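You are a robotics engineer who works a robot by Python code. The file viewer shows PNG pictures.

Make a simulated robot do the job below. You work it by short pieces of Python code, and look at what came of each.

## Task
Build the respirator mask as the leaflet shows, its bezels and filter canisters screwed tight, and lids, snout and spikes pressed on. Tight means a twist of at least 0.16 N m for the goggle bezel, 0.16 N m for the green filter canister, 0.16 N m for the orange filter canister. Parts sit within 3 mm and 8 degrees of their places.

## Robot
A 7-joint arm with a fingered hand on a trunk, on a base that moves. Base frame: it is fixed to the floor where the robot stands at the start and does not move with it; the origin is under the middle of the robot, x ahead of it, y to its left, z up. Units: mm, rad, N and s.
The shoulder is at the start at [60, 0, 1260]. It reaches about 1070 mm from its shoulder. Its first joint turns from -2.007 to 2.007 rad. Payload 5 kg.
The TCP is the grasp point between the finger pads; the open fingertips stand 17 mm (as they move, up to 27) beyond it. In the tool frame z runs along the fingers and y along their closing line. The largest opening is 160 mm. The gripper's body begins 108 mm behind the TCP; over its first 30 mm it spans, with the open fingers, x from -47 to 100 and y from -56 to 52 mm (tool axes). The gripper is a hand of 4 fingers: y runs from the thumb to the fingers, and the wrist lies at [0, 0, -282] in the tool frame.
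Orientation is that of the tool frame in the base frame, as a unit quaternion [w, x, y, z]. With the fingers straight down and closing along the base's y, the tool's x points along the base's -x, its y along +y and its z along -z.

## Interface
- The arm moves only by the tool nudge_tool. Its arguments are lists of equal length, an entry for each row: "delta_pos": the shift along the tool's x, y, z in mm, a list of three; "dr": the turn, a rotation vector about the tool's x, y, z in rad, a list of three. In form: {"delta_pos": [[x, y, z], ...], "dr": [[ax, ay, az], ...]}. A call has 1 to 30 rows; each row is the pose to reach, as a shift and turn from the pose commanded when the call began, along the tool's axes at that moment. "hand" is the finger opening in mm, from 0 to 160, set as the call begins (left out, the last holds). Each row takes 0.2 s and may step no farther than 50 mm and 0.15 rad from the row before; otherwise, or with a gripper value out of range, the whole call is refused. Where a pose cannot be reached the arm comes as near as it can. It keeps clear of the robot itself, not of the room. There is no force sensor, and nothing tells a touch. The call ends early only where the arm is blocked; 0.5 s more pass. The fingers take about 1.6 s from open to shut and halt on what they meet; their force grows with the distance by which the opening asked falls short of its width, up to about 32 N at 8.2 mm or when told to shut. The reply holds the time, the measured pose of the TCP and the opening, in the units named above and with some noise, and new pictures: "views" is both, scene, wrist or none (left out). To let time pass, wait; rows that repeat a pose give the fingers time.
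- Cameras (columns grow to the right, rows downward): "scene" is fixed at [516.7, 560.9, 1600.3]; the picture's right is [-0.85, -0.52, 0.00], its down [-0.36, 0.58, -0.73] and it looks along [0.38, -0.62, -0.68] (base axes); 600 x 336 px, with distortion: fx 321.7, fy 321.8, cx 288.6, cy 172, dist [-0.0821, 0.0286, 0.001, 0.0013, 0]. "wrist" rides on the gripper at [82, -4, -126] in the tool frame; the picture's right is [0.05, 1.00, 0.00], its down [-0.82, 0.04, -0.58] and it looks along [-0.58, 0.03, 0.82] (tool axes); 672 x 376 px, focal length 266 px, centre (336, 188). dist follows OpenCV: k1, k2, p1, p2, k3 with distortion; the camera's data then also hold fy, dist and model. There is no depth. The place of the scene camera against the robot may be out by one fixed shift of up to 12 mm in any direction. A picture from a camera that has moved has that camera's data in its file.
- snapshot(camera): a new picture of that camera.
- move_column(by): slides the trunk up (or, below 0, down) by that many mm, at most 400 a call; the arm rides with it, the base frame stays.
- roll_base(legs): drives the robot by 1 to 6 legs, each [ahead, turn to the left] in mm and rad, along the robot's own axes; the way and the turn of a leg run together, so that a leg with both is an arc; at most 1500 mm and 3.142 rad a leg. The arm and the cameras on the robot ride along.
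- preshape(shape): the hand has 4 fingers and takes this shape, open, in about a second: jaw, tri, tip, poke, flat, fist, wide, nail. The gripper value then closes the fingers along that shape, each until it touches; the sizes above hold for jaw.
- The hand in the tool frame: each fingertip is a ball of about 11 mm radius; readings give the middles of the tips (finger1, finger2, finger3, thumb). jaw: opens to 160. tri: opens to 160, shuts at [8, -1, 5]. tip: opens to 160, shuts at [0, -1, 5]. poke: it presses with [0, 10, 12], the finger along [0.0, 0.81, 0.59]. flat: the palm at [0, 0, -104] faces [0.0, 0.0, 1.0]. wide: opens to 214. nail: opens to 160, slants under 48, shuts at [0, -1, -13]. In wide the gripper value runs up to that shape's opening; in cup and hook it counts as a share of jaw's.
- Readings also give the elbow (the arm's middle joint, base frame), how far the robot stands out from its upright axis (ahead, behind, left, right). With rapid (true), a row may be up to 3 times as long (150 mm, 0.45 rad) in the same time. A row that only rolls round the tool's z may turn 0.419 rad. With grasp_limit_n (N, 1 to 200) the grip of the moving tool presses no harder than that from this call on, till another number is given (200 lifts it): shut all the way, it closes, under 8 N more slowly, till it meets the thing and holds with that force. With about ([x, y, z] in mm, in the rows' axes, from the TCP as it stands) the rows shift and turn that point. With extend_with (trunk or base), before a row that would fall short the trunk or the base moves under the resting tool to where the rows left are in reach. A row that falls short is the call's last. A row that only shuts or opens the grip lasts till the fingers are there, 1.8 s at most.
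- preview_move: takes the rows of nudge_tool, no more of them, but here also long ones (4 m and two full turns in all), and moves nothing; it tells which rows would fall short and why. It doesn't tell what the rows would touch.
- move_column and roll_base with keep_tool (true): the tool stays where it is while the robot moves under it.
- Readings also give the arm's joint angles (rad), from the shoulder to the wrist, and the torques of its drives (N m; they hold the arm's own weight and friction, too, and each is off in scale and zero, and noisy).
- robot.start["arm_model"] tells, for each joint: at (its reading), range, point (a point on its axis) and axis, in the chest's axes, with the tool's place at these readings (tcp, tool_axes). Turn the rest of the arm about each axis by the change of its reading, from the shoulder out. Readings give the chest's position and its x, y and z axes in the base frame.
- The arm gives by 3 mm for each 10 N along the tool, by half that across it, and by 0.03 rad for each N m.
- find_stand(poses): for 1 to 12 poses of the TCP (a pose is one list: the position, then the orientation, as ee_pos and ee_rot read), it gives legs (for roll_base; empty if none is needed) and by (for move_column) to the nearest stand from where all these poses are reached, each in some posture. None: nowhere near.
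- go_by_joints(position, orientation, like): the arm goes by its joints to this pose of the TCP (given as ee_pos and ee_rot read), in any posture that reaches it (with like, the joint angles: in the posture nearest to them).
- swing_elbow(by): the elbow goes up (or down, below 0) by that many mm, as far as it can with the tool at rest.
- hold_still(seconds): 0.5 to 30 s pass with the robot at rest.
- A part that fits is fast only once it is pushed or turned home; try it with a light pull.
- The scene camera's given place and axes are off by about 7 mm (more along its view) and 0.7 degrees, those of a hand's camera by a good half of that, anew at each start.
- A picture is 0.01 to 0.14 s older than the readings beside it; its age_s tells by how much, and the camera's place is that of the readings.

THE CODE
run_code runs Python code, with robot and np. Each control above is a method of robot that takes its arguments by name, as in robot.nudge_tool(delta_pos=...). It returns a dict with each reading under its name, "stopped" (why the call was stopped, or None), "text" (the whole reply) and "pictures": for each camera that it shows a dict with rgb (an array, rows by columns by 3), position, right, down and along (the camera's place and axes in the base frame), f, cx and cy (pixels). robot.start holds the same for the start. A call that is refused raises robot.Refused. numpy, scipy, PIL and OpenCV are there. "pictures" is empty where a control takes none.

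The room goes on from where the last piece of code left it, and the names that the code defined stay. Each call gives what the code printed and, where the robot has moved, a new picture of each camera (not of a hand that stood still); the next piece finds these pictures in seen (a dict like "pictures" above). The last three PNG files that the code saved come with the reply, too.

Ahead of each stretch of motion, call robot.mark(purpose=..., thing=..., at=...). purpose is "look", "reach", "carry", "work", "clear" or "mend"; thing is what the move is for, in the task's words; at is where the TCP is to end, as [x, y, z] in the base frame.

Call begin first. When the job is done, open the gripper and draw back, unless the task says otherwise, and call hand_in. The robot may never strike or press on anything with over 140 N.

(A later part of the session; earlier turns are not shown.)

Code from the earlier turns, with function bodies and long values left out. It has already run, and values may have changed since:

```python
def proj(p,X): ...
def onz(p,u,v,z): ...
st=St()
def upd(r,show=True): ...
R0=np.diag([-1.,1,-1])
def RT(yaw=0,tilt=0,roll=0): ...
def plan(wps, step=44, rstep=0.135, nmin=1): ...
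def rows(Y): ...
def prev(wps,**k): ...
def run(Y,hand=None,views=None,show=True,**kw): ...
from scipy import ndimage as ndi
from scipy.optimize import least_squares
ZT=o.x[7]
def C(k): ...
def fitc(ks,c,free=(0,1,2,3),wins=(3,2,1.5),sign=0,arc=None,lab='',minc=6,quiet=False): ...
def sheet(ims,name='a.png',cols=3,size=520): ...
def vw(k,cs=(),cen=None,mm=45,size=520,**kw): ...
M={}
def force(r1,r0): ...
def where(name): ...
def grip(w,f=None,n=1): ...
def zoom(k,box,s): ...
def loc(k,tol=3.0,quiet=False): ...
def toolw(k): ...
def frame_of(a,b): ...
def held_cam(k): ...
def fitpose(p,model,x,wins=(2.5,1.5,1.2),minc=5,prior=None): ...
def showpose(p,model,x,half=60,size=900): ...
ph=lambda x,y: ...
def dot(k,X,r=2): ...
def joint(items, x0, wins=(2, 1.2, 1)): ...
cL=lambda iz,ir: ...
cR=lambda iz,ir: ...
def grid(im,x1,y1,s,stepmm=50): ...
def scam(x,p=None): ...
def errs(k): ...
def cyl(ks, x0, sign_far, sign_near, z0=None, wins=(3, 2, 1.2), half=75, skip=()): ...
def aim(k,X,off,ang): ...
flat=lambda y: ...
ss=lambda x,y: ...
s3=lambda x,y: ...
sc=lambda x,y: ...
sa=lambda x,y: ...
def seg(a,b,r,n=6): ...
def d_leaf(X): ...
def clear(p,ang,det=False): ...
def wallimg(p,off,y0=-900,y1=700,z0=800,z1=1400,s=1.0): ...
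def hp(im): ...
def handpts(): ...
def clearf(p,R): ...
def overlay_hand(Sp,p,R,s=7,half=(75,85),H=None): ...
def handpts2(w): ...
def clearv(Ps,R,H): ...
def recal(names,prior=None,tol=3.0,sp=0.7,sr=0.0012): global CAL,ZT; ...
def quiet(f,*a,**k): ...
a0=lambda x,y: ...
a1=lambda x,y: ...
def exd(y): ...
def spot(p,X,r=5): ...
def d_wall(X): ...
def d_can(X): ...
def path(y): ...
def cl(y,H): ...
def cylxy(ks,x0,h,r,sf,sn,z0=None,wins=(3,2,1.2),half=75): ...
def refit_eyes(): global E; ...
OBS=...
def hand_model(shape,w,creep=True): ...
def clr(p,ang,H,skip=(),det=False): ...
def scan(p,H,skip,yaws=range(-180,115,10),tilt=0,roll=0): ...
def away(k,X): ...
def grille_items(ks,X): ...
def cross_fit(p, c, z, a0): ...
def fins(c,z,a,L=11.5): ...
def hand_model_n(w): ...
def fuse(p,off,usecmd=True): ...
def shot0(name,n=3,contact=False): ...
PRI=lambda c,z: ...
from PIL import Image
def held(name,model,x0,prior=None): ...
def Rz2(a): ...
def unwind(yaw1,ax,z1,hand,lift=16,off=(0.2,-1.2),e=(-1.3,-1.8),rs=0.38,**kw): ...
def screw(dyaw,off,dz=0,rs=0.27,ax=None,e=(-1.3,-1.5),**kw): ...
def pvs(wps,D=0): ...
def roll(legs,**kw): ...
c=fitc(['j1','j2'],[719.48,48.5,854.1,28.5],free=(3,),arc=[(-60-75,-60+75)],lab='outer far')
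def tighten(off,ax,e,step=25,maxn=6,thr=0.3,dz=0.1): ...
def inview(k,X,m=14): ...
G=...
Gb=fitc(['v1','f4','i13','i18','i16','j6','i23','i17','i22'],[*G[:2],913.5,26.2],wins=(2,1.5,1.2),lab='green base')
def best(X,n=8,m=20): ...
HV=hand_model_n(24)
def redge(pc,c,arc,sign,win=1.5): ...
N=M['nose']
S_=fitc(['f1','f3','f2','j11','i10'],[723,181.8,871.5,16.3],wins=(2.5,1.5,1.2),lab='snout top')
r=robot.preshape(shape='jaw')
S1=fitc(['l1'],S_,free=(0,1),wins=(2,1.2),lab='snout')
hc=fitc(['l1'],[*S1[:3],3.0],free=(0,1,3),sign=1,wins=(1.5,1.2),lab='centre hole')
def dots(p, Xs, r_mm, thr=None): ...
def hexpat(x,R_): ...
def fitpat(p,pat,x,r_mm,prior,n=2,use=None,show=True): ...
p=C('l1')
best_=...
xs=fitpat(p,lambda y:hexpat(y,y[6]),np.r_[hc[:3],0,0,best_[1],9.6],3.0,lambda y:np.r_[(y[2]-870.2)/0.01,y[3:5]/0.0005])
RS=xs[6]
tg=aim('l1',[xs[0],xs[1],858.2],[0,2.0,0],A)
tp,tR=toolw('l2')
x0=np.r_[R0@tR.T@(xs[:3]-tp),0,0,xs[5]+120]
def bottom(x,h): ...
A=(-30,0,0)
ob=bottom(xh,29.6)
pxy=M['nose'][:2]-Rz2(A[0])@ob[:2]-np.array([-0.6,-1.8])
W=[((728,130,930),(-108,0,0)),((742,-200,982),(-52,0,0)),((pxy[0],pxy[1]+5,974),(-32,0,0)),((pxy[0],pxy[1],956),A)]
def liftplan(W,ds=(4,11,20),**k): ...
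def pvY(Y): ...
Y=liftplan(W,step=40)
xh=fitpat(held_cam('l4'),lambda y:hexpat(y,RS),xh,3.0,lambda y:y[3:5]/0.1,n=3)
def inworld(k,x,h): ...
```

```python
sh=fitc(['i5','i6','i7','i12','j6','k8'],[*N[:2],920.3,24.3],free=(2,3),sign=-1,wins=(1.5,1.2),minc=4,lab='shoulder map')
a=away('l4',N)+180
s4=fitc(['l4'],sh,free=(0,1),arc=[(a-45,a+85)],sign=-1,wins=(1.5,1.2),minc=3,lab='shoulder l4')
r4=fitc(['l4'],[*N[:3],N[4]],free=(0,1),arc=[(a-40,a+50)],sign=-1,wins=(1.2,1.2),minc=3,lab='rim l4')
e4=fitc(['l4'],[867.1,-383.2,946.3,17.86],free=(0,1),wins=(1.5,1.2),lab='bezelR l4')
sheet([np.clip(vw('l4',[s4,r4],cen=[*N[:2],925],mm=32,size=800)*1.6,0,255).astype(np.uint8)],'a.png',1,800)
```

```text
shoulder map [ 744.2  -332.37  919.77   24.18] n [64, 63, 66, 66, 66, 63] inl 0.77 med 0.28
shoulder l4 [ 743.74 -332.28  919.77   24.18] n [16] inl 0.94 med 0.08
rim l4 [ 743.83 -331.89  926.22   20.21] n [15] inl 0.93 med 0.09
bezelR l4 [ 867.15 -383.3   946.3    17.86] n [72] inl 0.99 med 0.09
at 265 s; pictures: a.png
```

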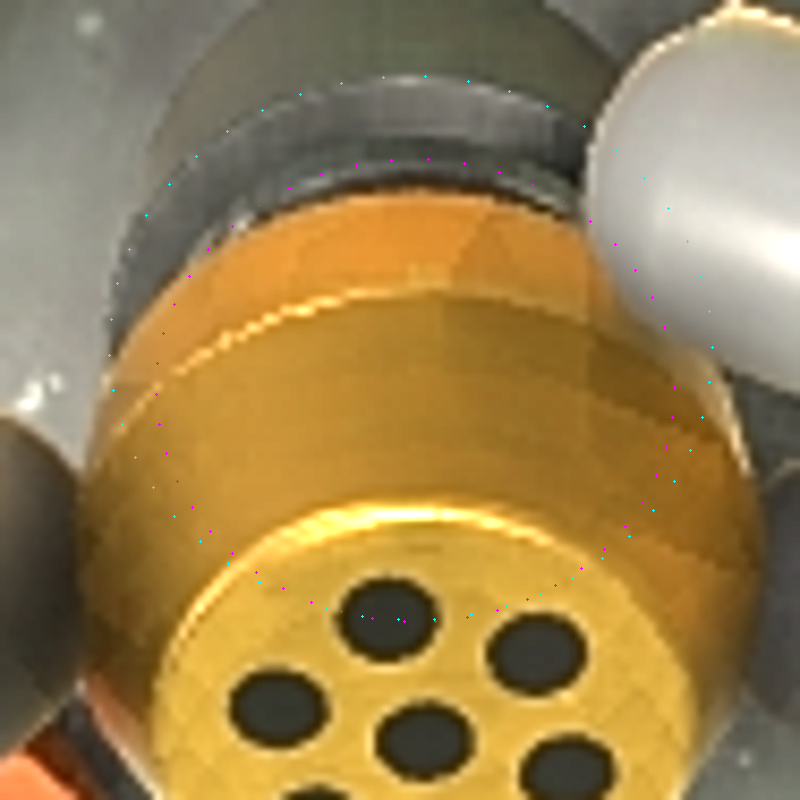

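```python
def level(k,x,yaw=None):
    # hand angles that make the held part's axis vertical
    e,Re=errs(k);yaw=st.ang[0] if yaw is None else yaw;n=frame_of(x[3],x[4])[:,2]
    o=least_squares(lambda a:(Re@RT(yaw,*a)@R0@n)[:2],[0,0]);return (yaw,*o.x)
A=level('l4',xh);ob=bottom(xh,29.6);print(A)
NT=np.array([743.95,-332.25])
tg=aim('l4',[*NT,923.5],ob,A);print(tg,st.cp)
r0_=st.r
run(np.array([np.r_[tg+[0,0,d],A] for d in (11,6.5,3,0)]))
print(force(st.r,r0_)[0]);where('l5');loc('l5');print(st.r['fingertips'])
xh=fitpat(held_cam('l5'),lambda y:hexpat(y,RS),xh,3.0,lambda y:y[3:5]/0.1,n=3);inworld('l5',xh,29.6)
sheet([np.clip(vw('l5',[sh],cen=[*N[:2],935],mm=42,size=800)*1.4,0,255).astype(np.uint8)],'a.png',1,800)
```

```text
(np.float64(-30.0), np.float64(0.37127149497043366), np.float64(1.6487821718741436))
[ 742.23 -332.09  940.32] [ 743.35 -331.77  956.  ]
t 266.6 cmd [ 742.23 -332.09  940.32] [-30.     0.37   1.65] err [-0.63 -1.11  3.08] rerr [-0.34  0.08 -0.14] w 36.8 q [ 1.41  0.75  0.71  2.07 -0.99  0.72 -1.39]
[ 1.17  0.91 -2.87]
l5 tool [ 741.24 -333.81  942.33] err [-1.   -1.72  2.01] rerr [-0.3  -0.12 -0.05] w 36.8 tips [[-0.8, 32.1, 6.7], [-0.4, -32.3, 4.7]] tau [-0.17, -20.37, 4.97, -5.65, 0.14, -0.07, -0.05]
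loc l5 10 [-0.01 -0.02 -0.02] [ 0.27 -0.35  0.41] med 0.38
[[30.3, 21.3, 5.3], [-0.8, 32.1, 6.7], [-29.5, 20.6, 5.4], [-0.4, -32.3, 4.7]]
pat [ 0.5  2.4 13. ] [-0.74 -0.49] [136.34] n 7 rms px 0.024 sd [0.25 0.02 0.34 0.33 0.34]
top [ 742.88 -332.58  955.83] bottom [ 743.57 -332.56  926.24] lean deg [-1.33 -0.05]
at 267 s; pictures: scene, wrist, a.png
```

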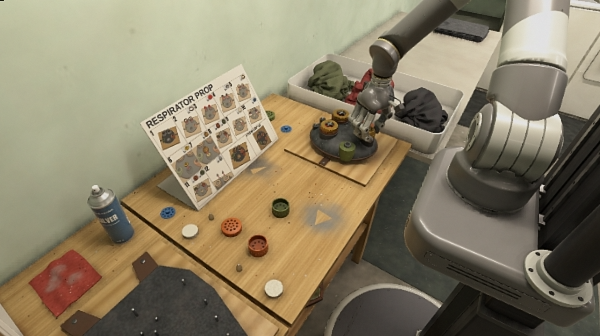

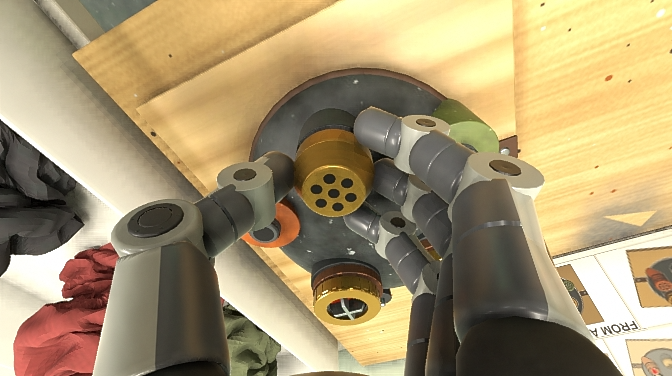

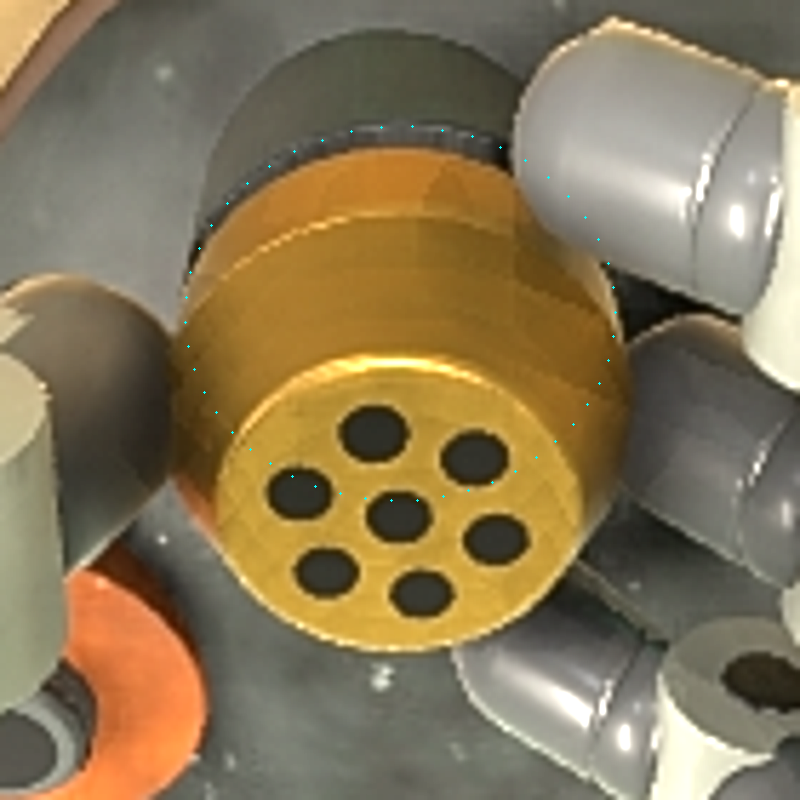

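```python
a=away('l5',N)+180
s5=fitc(['l5'],sh,free=(0,1),arc=[(a-35,a+70)],sign=-1,wins=(1.2,1.2),minc=3,lab='shoulder l5')
e5=fitc(['l5'],[867.1,-383.2,946.3,17.86],free=(0,1),wins=(1.5,1.2),lab='bezelR l5')
o5=fitc(['l5'],M['orange'],free=(0,1),sign=1,arc=[(60,330)],wins=(1.5,1.2),lab='orange l5')
for k,z0 in (('l1',ZT),('l2',ZT),('l4',939.1),('l5',926.2)):
    X={'l1':xs[:2],'l2':xs[:2],'l4':[744.71,-332.31],'l5':[743.57,-332.56]}[k];a=away(k,X)+180
    if k in('l1','l2'): c=fitc([k],[*X,z0+0.2,24],free=(3,),arc=[(a-40,a+60)],sign=(-1,0,1) ,wins=(1.5,1.2),minc=2,lab='foot radius '+k)
    else: c2=fitc([k],[*X,z0+0.2,c[3]],free=(0,1),arc=[(a-35,a+70)],sign=(-1,0,1),wins=(1.5,1.2),minc=2,lab='foot '+k)
sheet([np.clip(vw('l5',[s5,c2],cen=[*N[:2],925],mm=30,size=900)*1.6,0,255).astype(np.uint8)],'a.png',1,900)
```

```text
shoulder l5 [ 744.12 -331.73  919.77   24.18] n [12] inl 0.83 med 0.34
bezelR l5 [ 866.78 -383.17  946.3    17.86] n [70] inl 0.97 med 0.14
orange l5 [ 774.91 -409.13  923.62    7.93] n [40] inl 1.0 med 0.08
foot radius l1 [722.52 181.38 840.82  23.75] n [16] inl 0.81 med 0.15
foot radius l2 [722.52 181.38 840.82  23.87] n [20] inl 0.95 med 0.07
foot l4 [ 744.42 -332.14  939.3    23.87] n [20] inl 0.95 med 0.09
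foot l5 [ 743.21 -332.37  926.4    23.87] n [20] inl 1.0 med 0.06
at 267 s; pictures: a.png
```

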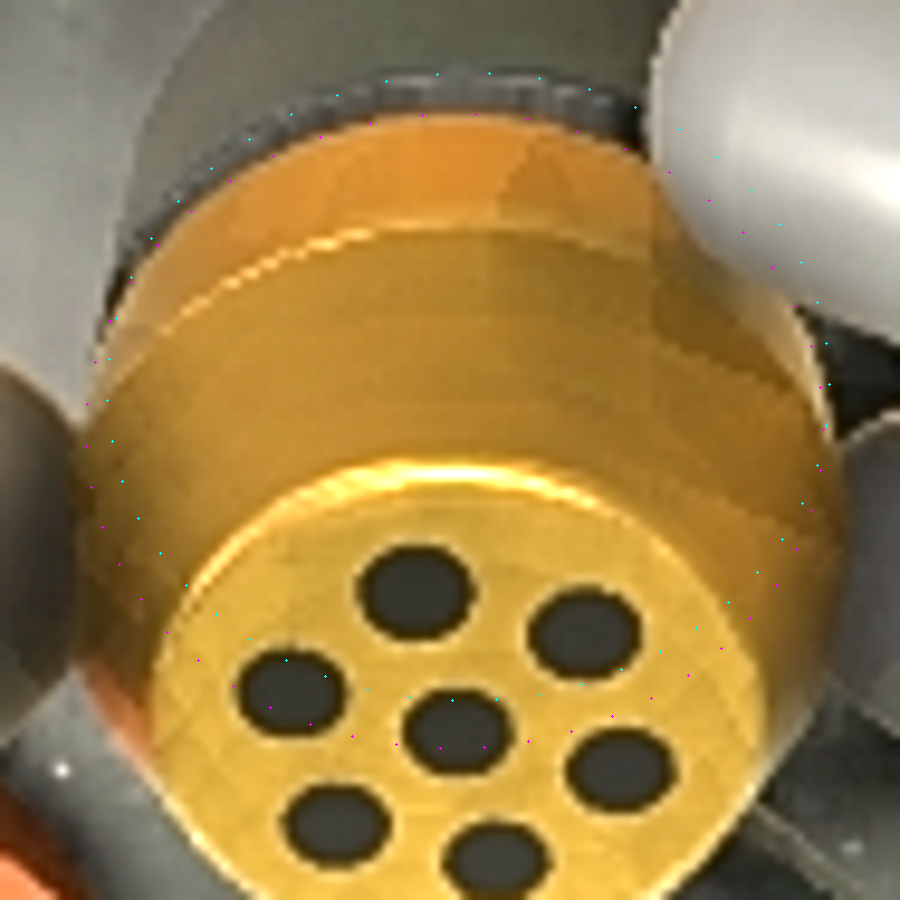

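```python
p0=st.cp+[0.8,0.5,0]
run(np.array([np.r_[p0+[0,0,d],A] for d in (1.5,0.5,-1.0,-2.5)]))
print(force(st.r,r0_)[0]);where('l6');loc('l6');print(st.r['fingertips'])
xh=fitpat(held_cam('l6'),lambda y:hexpat(y,RS),xh,3.0,lambda y:y[3:5]/0.1,n=3);inworld('l6',xh,29.6)
sheet([np.clip(vw('l6',[sh],cen=[*N[:2],935],mm=42,size=800)*1.4,0,255).astype(np.uint8)],'a.png',1,800)
```

```text
t 267.6 cmd [ 743.03 -331.59  937.82] [-30.     0.37   1.65] err [-1.83 -1.51  2.08] rerr [-0.34  0.08 -0.14] w 36.8 q [ 1.4   0.75  0.7   2.06 -0.99  0.71 -1.38]
[ 0.84  0.05 -0.66]
l6 tool [ 741.81 -333.53  938.84] err [-1.23 -1.94  1.03] rerr [-0.35 -0.06 -0.06] w 36.8 tips [[-0.8, 32.1, 6.7], [-0.4, -32.3, 4.7]] tau [-0.78, -22.03, 4.76, -5.9, -0.1, -0.09, 0.04]
loc l6 9 [-0.02 -0.01 -0.02] [ 0.1  -0.3   0.07] med 0.33
[[30.3, 21.3, 5.3], [-0.8, 32.1, 6.7], [-29.5, 20.6, 5.4], [-0.4, -32.3, 4.7]]
pat [ 0.8   2.52 12.46] [-1.14 -0.25] [136.31] n 7 rms px 0.022 sd [0.22 0.02 0.3  0.34 0.33]
top [ 743.6  -332.3   951.46] bottom [ 744.05 -332.43  921.86] lean deg [-0.86  0.24]
at 268 s; pictures: scene, wrist, a.png
```

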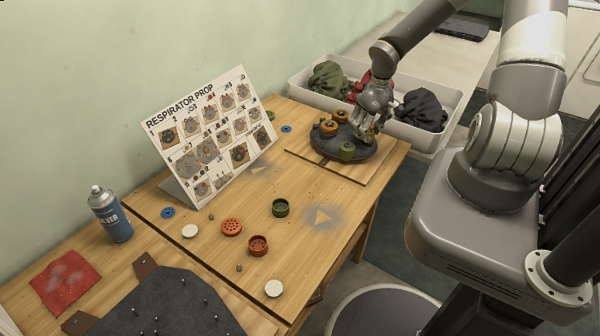

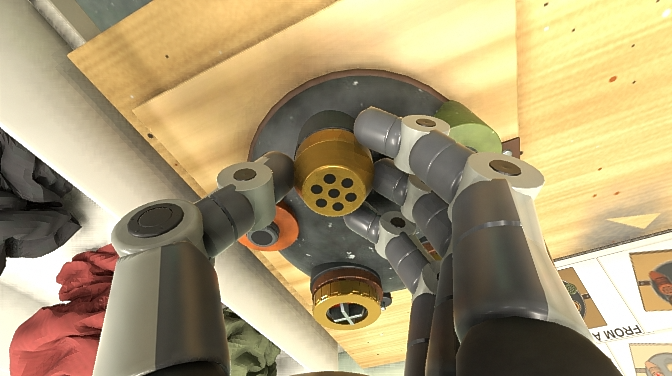

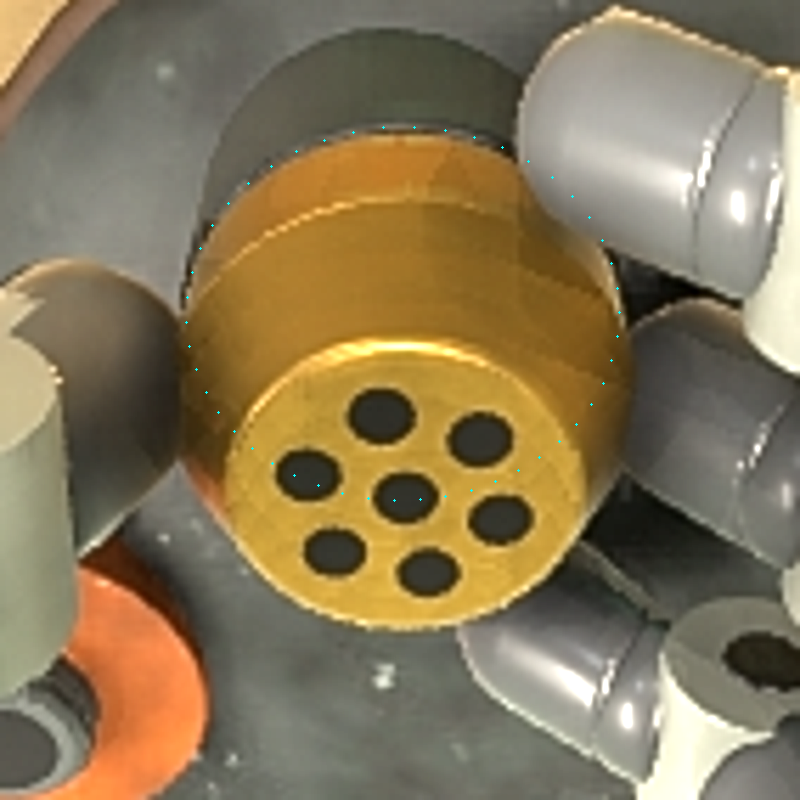

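```python
robot.mark(purpose='work',thing='snout',at=[743,-332,936])
p0=st.cp.copy();r1_=st.r
run(np.array([np.r_[p0+[0.2,0,-d],A] for d in (1.5,3.5,6,8.5)]),grasp_limit_n=26)
print(force(st.r,r0_)[0]);shot0('l7',contact=True);loc('l7');print(st.r['fingertips'],st.r['joint torques'],toolw('l7')[0]-st.cp)
xh=fitpat(held_cam('l7'),lambda y:hexpat(y,RS),xh,3.0,lambda y:y[3:5]/0.1,n=3);inworld('l7',xh,29.6)
sheet([np.clip(vw('l7',[sh],cen=[*N[:2],935],mm=42,size=800)*1.4,0,255).astype(np.uint8)],'a.png',1,800)
```

```text
t 268.7 cmd [ 743.23 -331.59  929.32] [-30.     0.37   1.65] err [-1.43 -3.81  7.98] rerr [-0.04 -0.12 -0.14] w 32.2 q [ 1.4   0.76  0.7   2.06 -0.99  0.72 -1.38]
[  3.09   2.12 -15.71]
loc l7 10 [-0.04 -0.03  0.02] [-0.49  0.01  0.1 ] med 0.27
[[29.4, 15.0, 3.2], [-0.2, 32.8, 5.7], [-30.3, 14.8, 2.6], [0.3, -29.5, 3.1]] [-2.27, -15.35, 3.61, -3.21, 0.26, -0.35, 0.02] [-1.36 -3.71  7.68]
pat [ 0.65  3.9  13.91] [-1.79  0.7 ] [136.24] n 7 rms px 0.021 sd [0.23 0.02 0.3  0.32 0.32]
top [ 744.09 -332.56  951.02] bottom [ 743.94 -332.53  921.42] lean deg [ 0.3  -0.05]
at 269 s; pictures: scene, wrist, a.png
```

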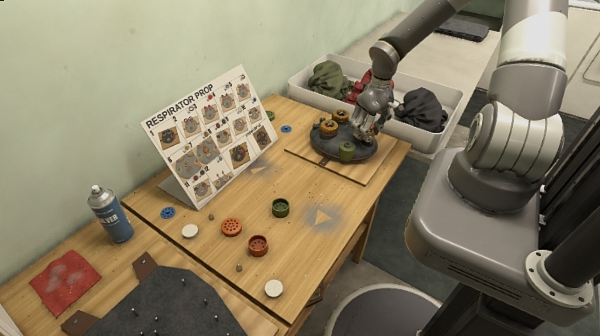

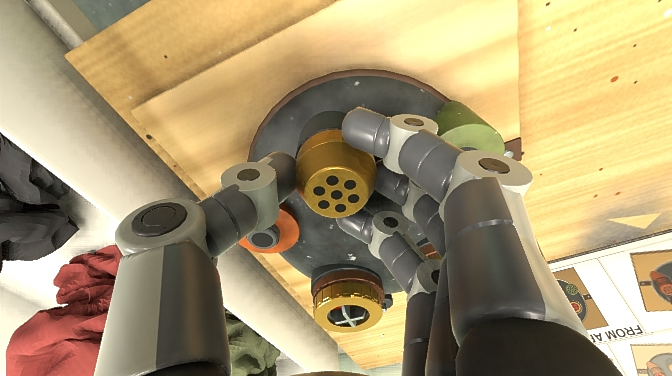

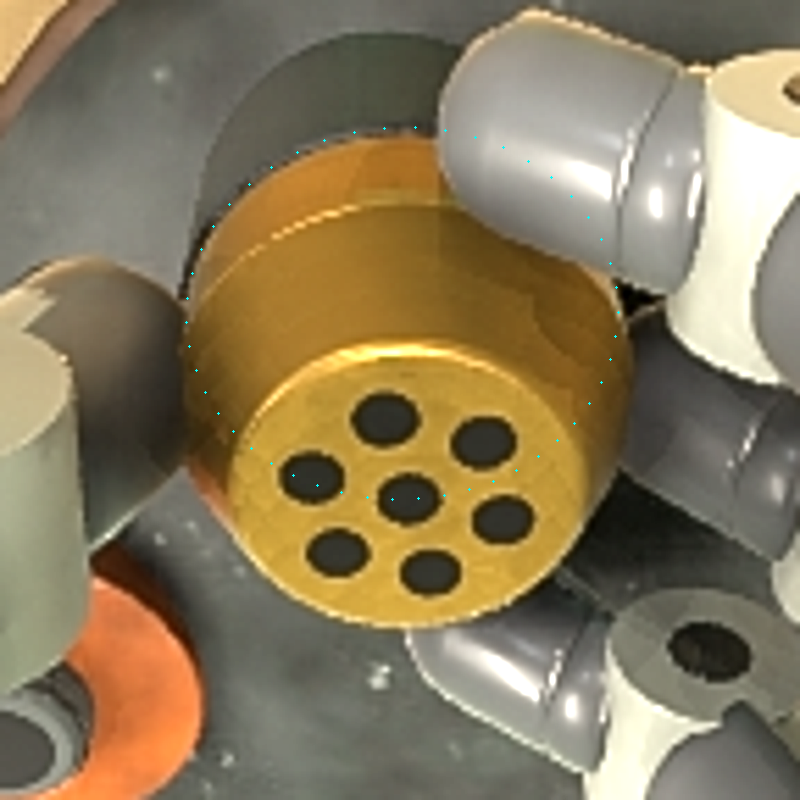

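```python
p0=st.cp.copy()
run(np.array([np.r_[p0[:2],zz,A] for zz in (933,937,939.2)]))
print(force(st.r,r0_)[0]);shot0('l8',contact=True);loc('l8');print(st.r['fingertips'],st.r['joint torques'],toolw('l8')[0]-st.cp)
xh=fitpat(held_cam('l8'),lambda y:hexpat(y,RS),xh,3.0,lambda y:y[3:5]/0.1,n=3);inworld('l8',xh,29.6)
sheet([np.clip(vw('l8',[sh],cen=[*N[:2],935],mm=42,size=800)*1.4,0,255).astype(np.uint8)],'a.png',1,800)
```

```text
t 269.5 cmd [ 743.23 -331.59  939.2 ] [-30.     0.37   1.65] err [-0.93 -3.91 -1.6 ] rerr [ 0.02  0.1  -0.02] w 31.8 q [ 1.41  0.76  0.7   2.06 -0.99  0.73 -1.4 ]
[0.31 3.95 9.28]
loc l8 10 [-0.05 -0.    0.07] [-0.04  0.03 -0.23] med 0.37
[[30.9, 15.6, 4.4], [0.2, 32.9, 7.4], [-30.0, 14.9, 4.1], [-0.3, -30.1, 3.7]] [-1.27, -24.35, 7.53, -5.78, 0.62, 0.33, -0.02] [-1.58 -3.66 -1.13]
pat [ 0.83  4.02 12.41] [-1.74  0.11] [136.19] n 7 rms px 0.019 sd [0.22 0.02 0.3  0.33 0.33]
top [ 744.15 -332.49  950.6 ] bottom [ 744.21 -332.51  921.  ] lean deg [-0.1   0.03]
at 270 s; pictures: scene, wrist, a.png
```

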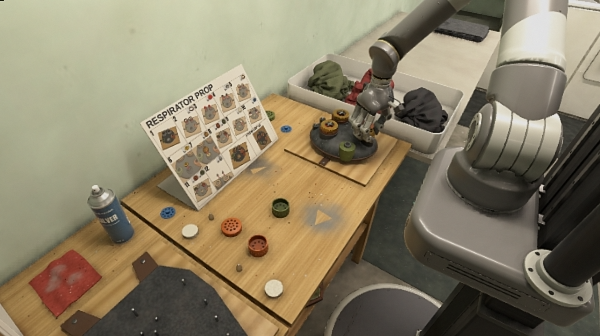

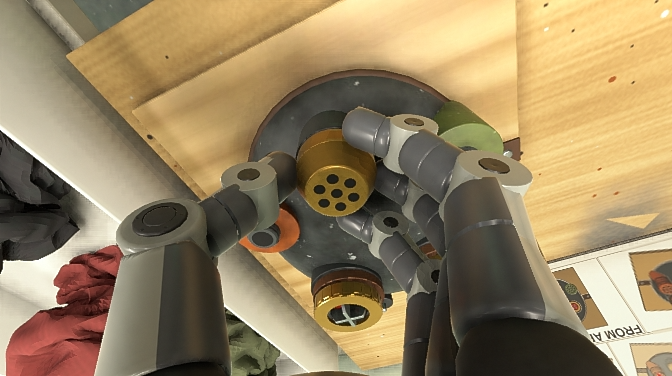

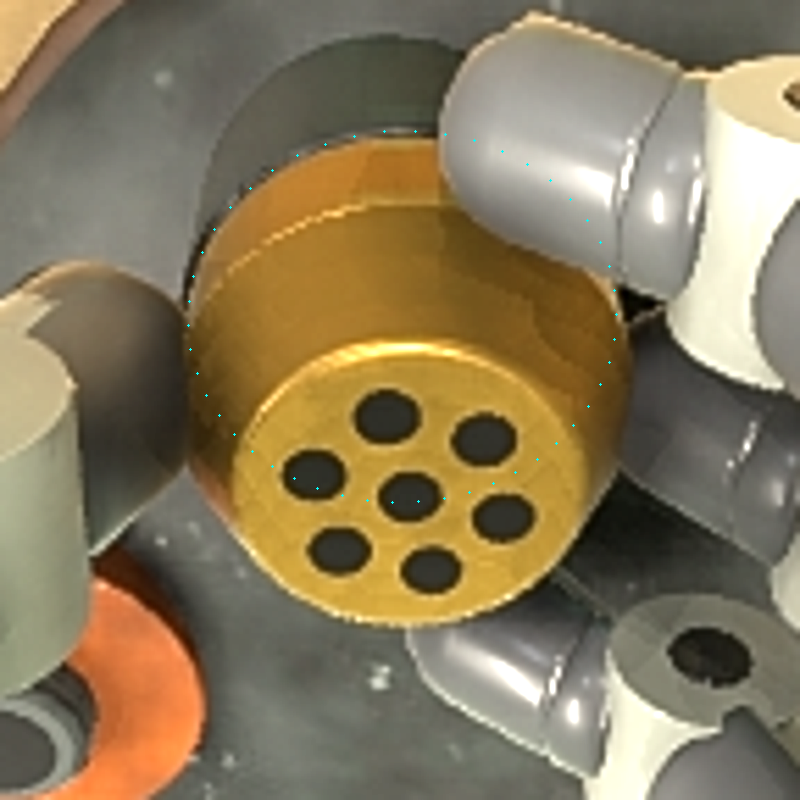

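```python
OBS['snout']=(744.2,-332.4,24,937);OBS['snout_k']=(744.2,-332.4,19,951)
for k in('valve','valve_k','nose','nose_s'): OBS.pop(k,None)
robot.mark(purpose='clear',thing='snout',at=[743,-332,975])
p0=st.cp.copy()
run(np.array([np.r_[p0+[0,-1,d],A] for d in (-1.5,-1.5,6,22,38)]),hand=66,grasp_limit_n=200,show=False)
robot.mark(purpose='reach',thing='green filter canister',at=[859,41,866])
W=[((765,-260,990),(-18,0,0)),((835,-40,965),(28,0,0)),((859.5,43,910),(42,0,0))]
Y=plan(W);assert pvY(Y);run(Y,hand=70)
where('m1');loc('m1')
cg=fitc(['m1','k1','k2','k4','l2'],[859,40.9,870.4,23.6],sign=0,wins=(1.5,1.2),lab='canG inner rim')
sheet([vw(k,[cg,[*cg[:3],25.5],[*cg[:2],ZT,25.5],[*cg[:2],852,23.6]],cen=[*cg[:2],858],mm=38) for k in ['m1','k1','k2','l2']],'a.png',2,700)
```

```text
12 every row is in reach
t 274.0 cmd [859.5  43.  910. ] [42.  0.  0.] err [-0.2 -2.5  1.6] rerr [-0.08  0.21 -0.06] w 69.6 q [ 0.62  0.88  0.84  2.12 -1.33  0.81 -1.51]
m1 tool [859.61  40.4  911.21] err [ 0.11 -2.6   1.21] rerr [-0.12  0.04 -0.17] w 69.6 tips [[-0.4, 46.8, 6.0], [-0.3, -47.3, 4.0]] tau [-0.12, -21.81, 6.75, -4.22, -0.11, -0.05, 0.05]
loc m1 25 [-0.    0.    0.06] [-0.7   0.32 -0.4 ] med 0.25
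canG inner rim [859.1   41.02 872.47  23.25] n [72, 64, 37, 53, 20] inl 0.81 med 0.1
at 274 s; pictures: scene, wrist, a.png
```

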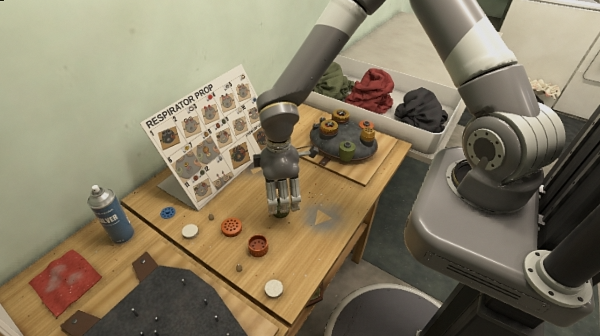

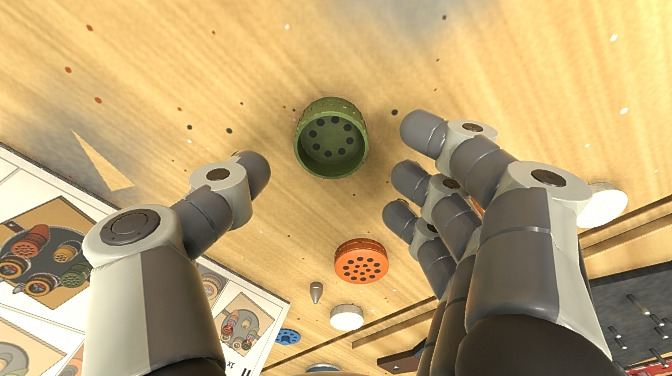

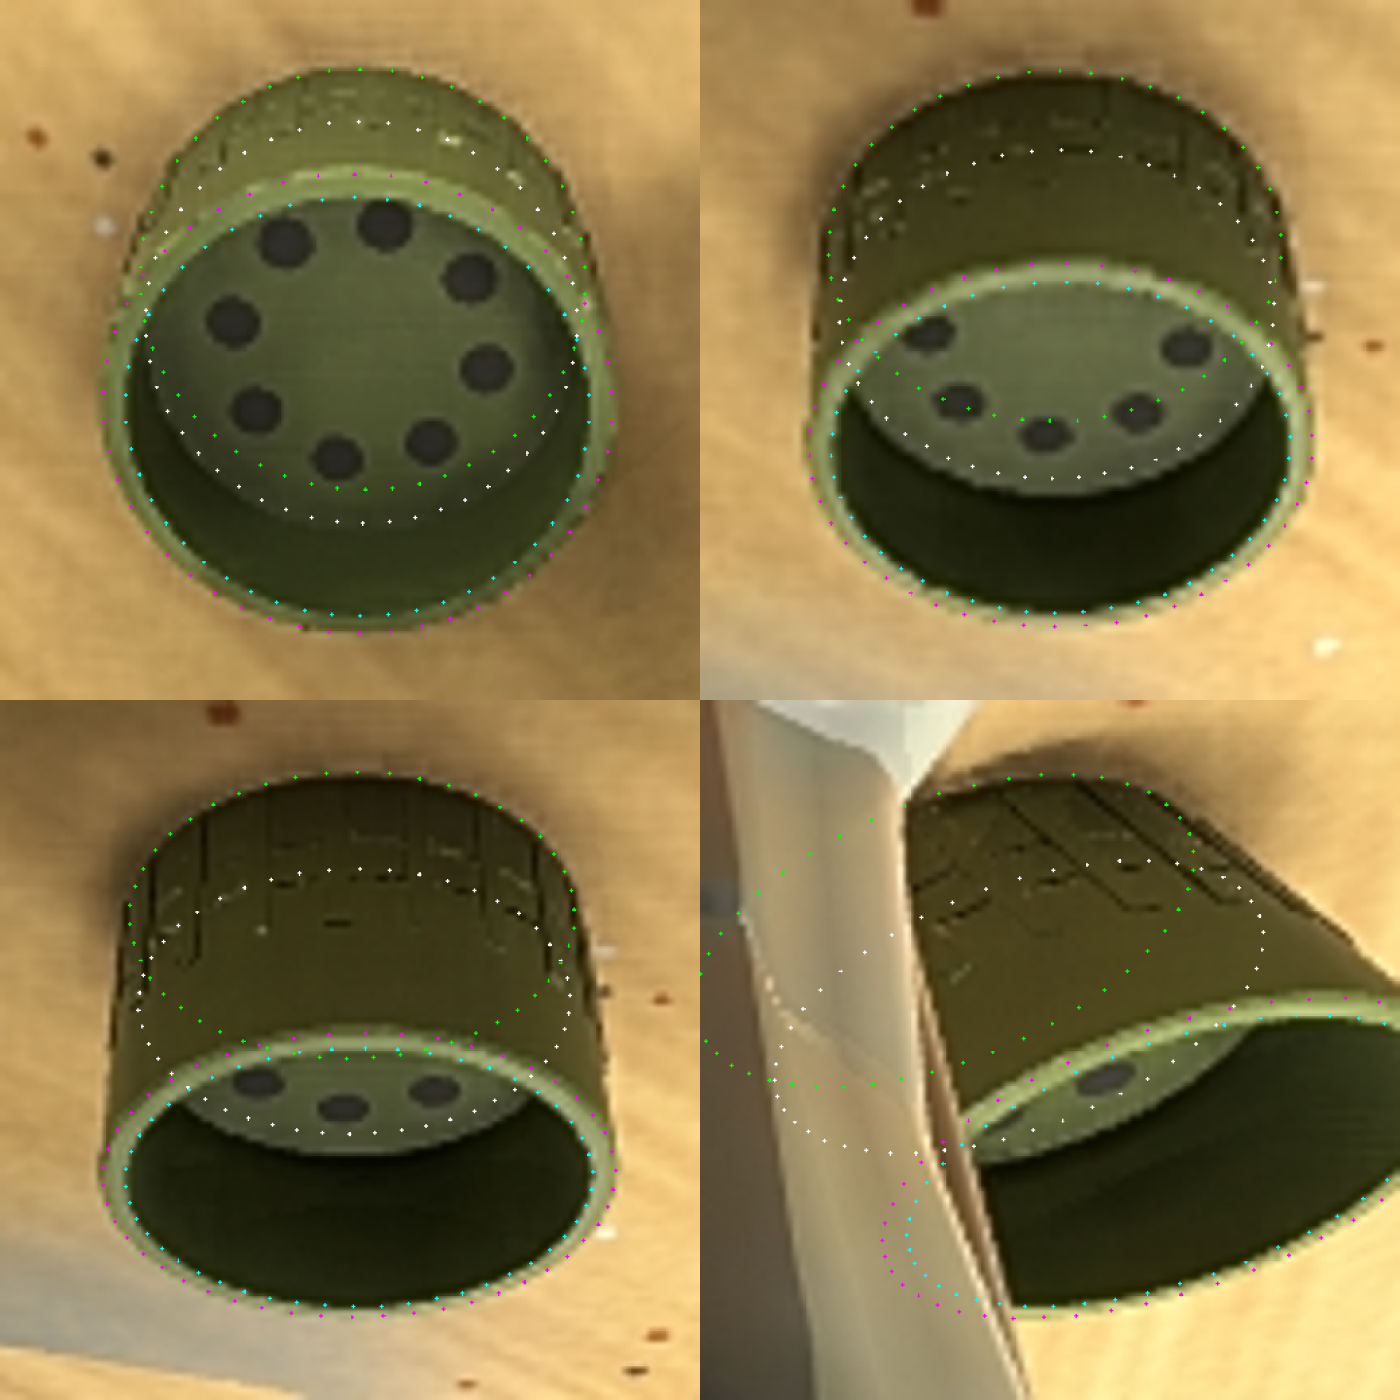

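```python
def ringpat(x,R_,n=8,dz=0):
    a=np.radians(x[5]+360/n*np.arange(n));L=np.c_[R_*np.cos(a),R_*np.sin(a),np.full(n,dz)]
    return x[:3]+L@frame_of(x[3],x[4]).T
def bestang(p,pat,x,per):
    g=p['rgb'][...,:2].astype(float).mean(2)
    return min((ndi.map_coordinates(g,proj(p,pat(np.r_[x[:5],a]))[:,::-1].T,order=1).mean(),a) for a in np.arange(0,per,1.))[1]
p=C('m1');x0=np.r_[cg[:2],855.5,0,0,0];x0[5]=bestang(p,lambda y:ringpat(y,14.3),x0,45);print(x0)
def dots(p,Xs,r_mm,ch=None):
    g=p['rgb'].astype(float)[...,:2].max(2);out=[]
    for X in Xs:
        u,v=proj(p,X)[0];rp=r_mm*p['f']/((np.array(X)-p['position'])@p['along'])*1.45
        for it in range(3):
            u0,v0=int(round(u)),int(round(v));R_=int(np.ceil(rp))+1
            if not(R_<u0<672-R_ and R_<v0<376-R_): u=np.nan;break
            yy,xx=np.mgrid[v0-R_:v0+R_+1,u0-R_:u0+R_+1];wv=g[yy,xx];d=np.hypot(xx-u,yy-v)
            bg=np.median(wv[(d>rp*0.85)&(d<rp*1.1)]);lo=np.percentile(wv[d<rp*0.6],20)
            wt=np.clip(((bg+lo)/2-wv)/(bg-lo+1e-6)*1.6+0.5,0,1)*(d<rp)
            if wt.sum()<1 or bg-lo<4: u=np.nan;break
            u,v=(wt*xx).sum()/wt.sum(),(wt*yy).sum()/wt.sum()
        out.append((u,v))
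    return np.array(out)
xc=fitpat(p,lambda y:ringpat(y,y[6]),np.r_[x0,14.3],2.9,lambda y:np.r_[(y[:2]-cg[:2])/0.05,y[3:5]/0.0005],n=3)
RC=xc[6];DF=xc[2]-cg[2];print(RC,DF)
A=(42,0,0);tg=aim('m1',[cg[0],cg[1],868.5],[0,2.3,0],A);print(tg)
run(np.array([np.r_[tg+[0,0,d],A] for d in (32,18,6,0)]))
where('m2');loc('m2');tp,tR=toolw('m2')
cm=[(0,23.25,None,0),(0,25.6,[(-60,60)],0)]
xk=fitpose(held_cam('m2'),cm,np.r_[R0@tR.T@(cg[:3]-tp),0,0],prior=lambda y:y[3:]/0.003)
sheet([showpose(held_cam('m2'),cm,xk,half=75,size=900)],'a.png',1,900)
```

```text
[859.1   41.02 855.5    0.     0.    41.  ]
pat [859.09  41.02 854.59] [ 0. -0.] [33.72 14.05] n 8 rms px 0.126 sd [0.04 0.04 0.13 0.03 0.03]
14.050573248748114 -17.881077183412685
[861.29  41.52 867.7 ]
t 275.3 cmd [861.29  41.52 867.7 ] [42.  0.  0.] err [ 0.31 -2.52  0.9 ] rerr [-0.08  0.21 -0.06] w 69.6 q [ 0.56  0.96  0.75  2.09 -1.41  0.74 -1.43]
m2 tool [861.5   39.33 868.4 ] err [ 0.22 -2.19  0.7 ] rerr [-0.05  0.13 -0.14] w 69.6 tips [[-0.4, 46.8, 6.0], [-0.3, -47.3, 4.0]] tau [-0.58, -23.05, 6.28, -3.5, -0.12, -0.05, 0.03]
loc m2 25 [-0.06 -0.08  0.06] [-0.52 -0.05 -0.05] med 0.24
pose [-0.28  2.63  4.04] [0.01 0.  ] n [90, 30] inl 0.98 sd [0.08 0.03 0.12 0.05 0.05]
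at 275 s; pictures: scene, wrist, a.png
```

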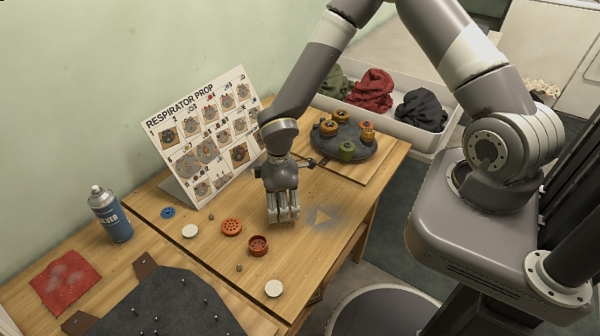

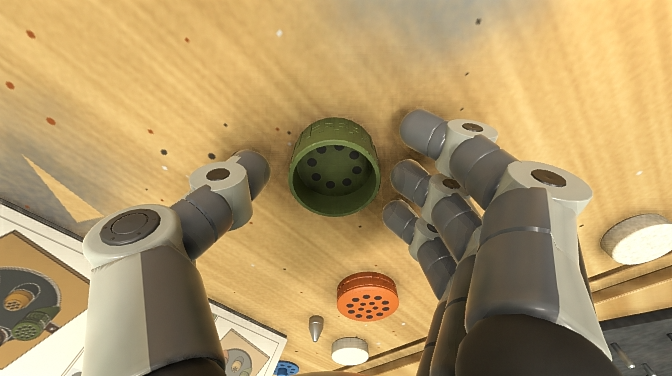

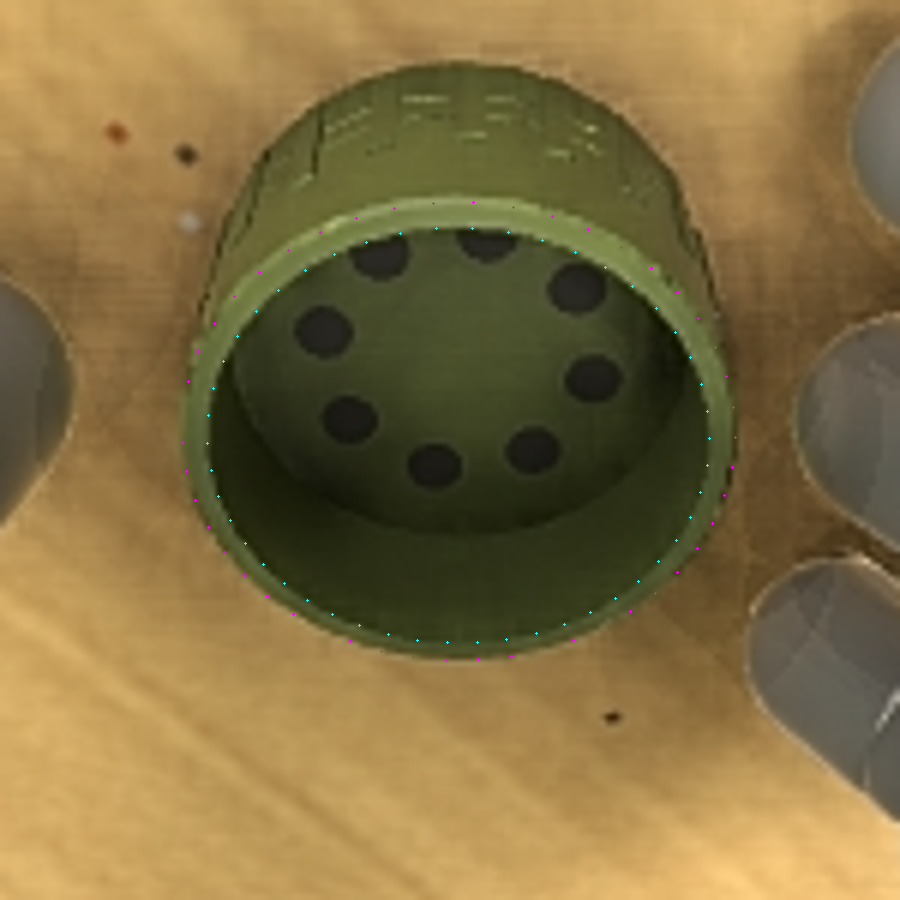

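```python
grip(12,12,n=4);shot0('m3');print(st.r['fingertips'])
cm=[(0,23.25,None,0),(0,25.6,[(-60,10)],0)]
xk=fitpose(held_cam('m3'),cm,xk,prior=lambda y:y[3:]/0.1)
assert 30<st.w<48 and abs(xk[2]-4)<2
HC=31.8;ob=bottom(xk,HC);print(ob)
Y0=68;A=(Y0,0,0);GT=M['green'][:2]
pxy=GT-Rz2(Y0)@ob[:2]-np.array([-0.5,-2.0])
robot.mark(purpose='carry',thing='green filter canister',at=[pxy[0],pxy[1],946])
W=[((845,-15,940),(48,0,0)),((797,-200,978),(64,0,0)),((pxy[0],pxy[1]+4,970),(67,0,0)),((pxy[0],pxy[1],956),A)]
Y=liftplan(W,step=40);assert pvY(Y);run(Y)
where('m4');loc('m4');print(st.r['fingertips'])
xk=fitpose(held_cam('m4'),cm,xk,prior=lambda y:y[3:]/0.1);inworld('m4',xk,HC)
sheet([showpose(held_cam('m4'),cm,xk,half=75,size=800),vw('m4',[Gb,[*G[:3],12]],cen=[*GT,925],mm=42,size=800)],'a.png',2,800)
```

```text
grip t 276.8 w 37.4 tips [[-0.2, 35.9, 7.7], [-0.1, -30.9, 3.8]]
[[29.2, 21.8, 5.1], [-0.2, 35.9, 7.7], [-30.1, 21.6, 4.6], [-0.1, -30.9, 3.8]]
pose [-0.22  3.99  4.43] [-1.12  0.26] n [87, 18] inl 1.0 sd [0.13 0.03 0.2  0.2  0.23]
[ -0.36   3.37 -27.37]
13 every row is in reach
t 279.9 cmd [ 788.62 -258.81  956.  ] [68.  0.  0.] err [-0.32 -2.19  0.6 ] rerr [ 0.06 -0.1  -0.27] w 37.7 q [ 1.38  0.81  0.92  2.1  -1.22  0.87 -2.79]
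m4 tool [ 788.32 -261.29  956.88] err [-0.31 -2.48  0.88] rerr [ 0.1  -0.01 -0.18] w 37.7 tips [[-0.2, 35.9, 7.7], [-0.1, -30.9, 3.8]] tau [-1.0, -20.81, 6.35, -5.6, -0.15, -0.01, 0.0]
loc m4 30 [ 0.01 -0.01 -0.01] [ 0.28 -0.04 -0.63] med 0.27
[[29.2, 21.8, 5.1], [-0.2, 35.9, 7.7], [-30.5, 21.2, 4.9], [-0.1, -30.9, 3.8]]
pose [-0.11  4.05  4.27] [-1.49  0.22] n [89, 18] inl 0.99 sd [0.13 0.03 0.2  0.21 0.23]
top [ 784.86 -259.9   960.53] bottom [ 785.59 -260.27  928.74] lean deg [-1.32  0.67]
at 280 s; pictures: scene, wrist, a.png
```

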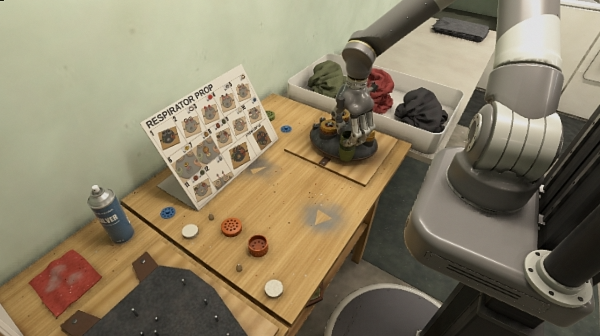

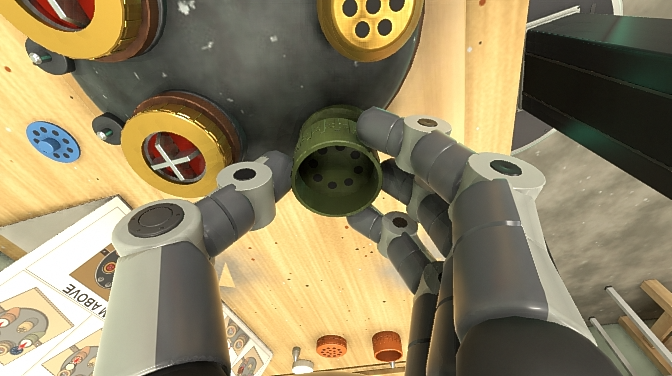

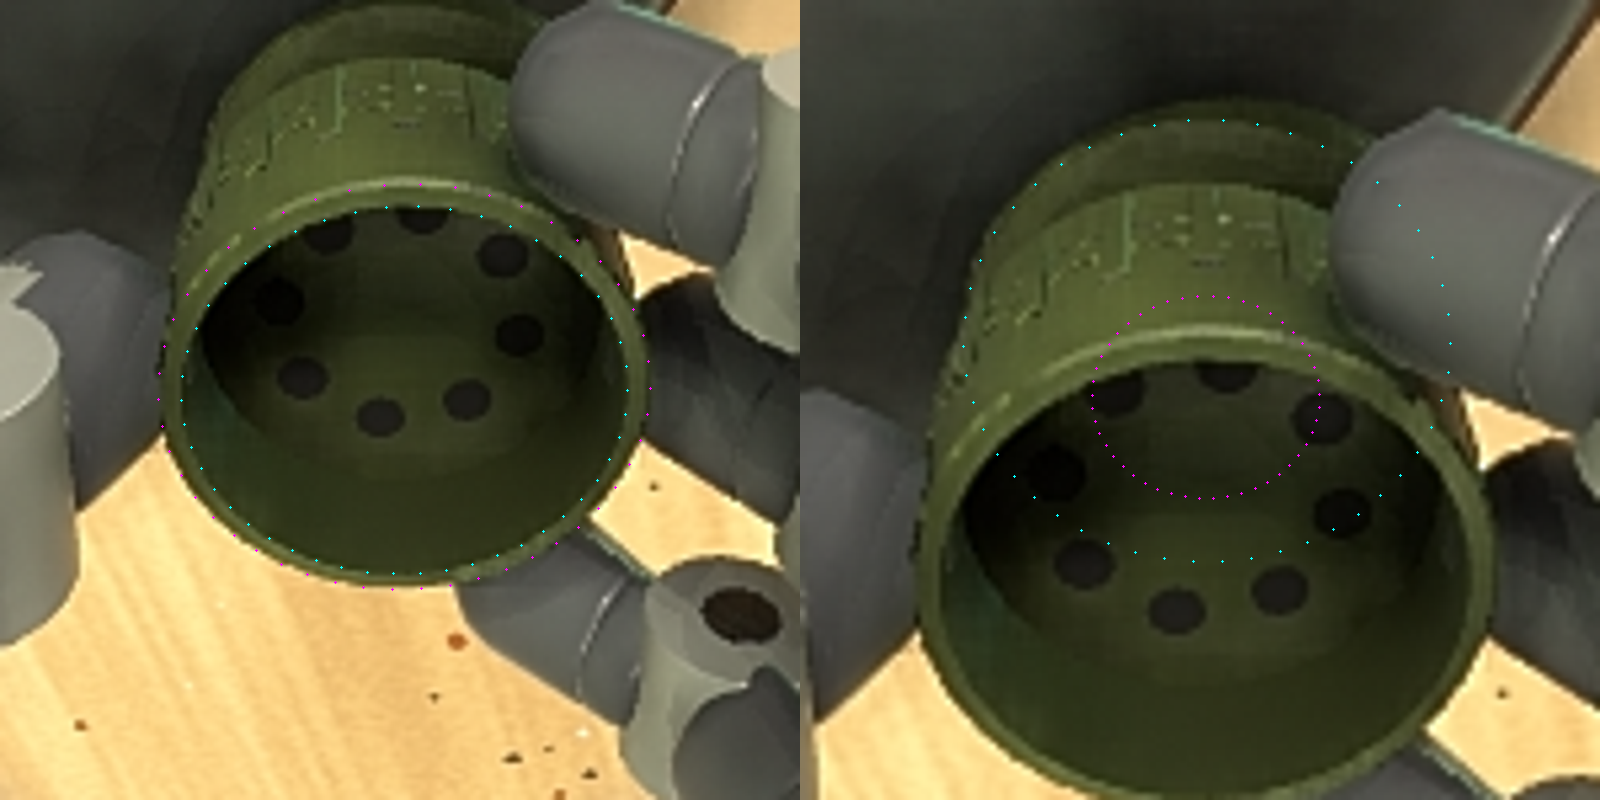

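```python
ob=bottom(xk,HC);tg=aim('m4',[*GT,921.0],ob+[0,0.15,0],A);print(tg);r0_=st.r
run(np.array([np.r_[tg+[0,0,d],A] for d in (5.5,2.5,0)]))
print(force(st.r,r0_)[0]);where('m5');loc('m5');print(st.r['fingertips'])
xk=fitpose(held_cam('m5'),cm,xk,prior=lambda y:y[3:]/0.1);inworld('m5',xk,HC)
sheet([np.clip(vw('m5',[Gb],cen=[*GT,925],mm=42,size=800)*1.5,0,255).astype(np.uint8)],'a.png',1,800)
```

```text
[ 788.04 -258.47  948.25]
t 280.8 cmd [ 788.04 -258.47  948.25] [68.  0.  0.] err [-0.84 -2.23  0.15] rerr [ 0.    0.   -0.43] w 37.6 q [ 1.36  0.82  0.9   2.11 -1.24  0.86 -2.77]
[-0.89  1.83  2.29]
m5 tool [ 787.82 -260.67  949.03] err [-0.22 -2.19  0.78] rerr [-0.01  0.06 -0.35] w 37.6 tips [[-0.2, 35.9, 7.7], [0.0, -32.8, 4.6]] tau [-0.61, -20.81, 7.1, -4.97, 0.3, 0.18, -0.02]
loc m5 29 [ 0.03 -0.03 -0.01] [ 0.09 -0.29 -0.34] med 0.31
[[29.2, 21.8, 5.1], [-0.2, 35.9, 7.7], [-30.5, 21.2, 4.9], [0.0, -32.8, 4.6]]
pose [-0.12  3.33  4.18] [0.05 0.27] n [90, 18] inl 1.0 sd [0.13 0.03 0.2  0.21 0.23]
top [ 784.85 -259.74  952.93] bottom [ 784.75 -259.86  921.13] lean deg [0.18 0.21]
at 281 s; pictures: scene, wrist, a.png
```

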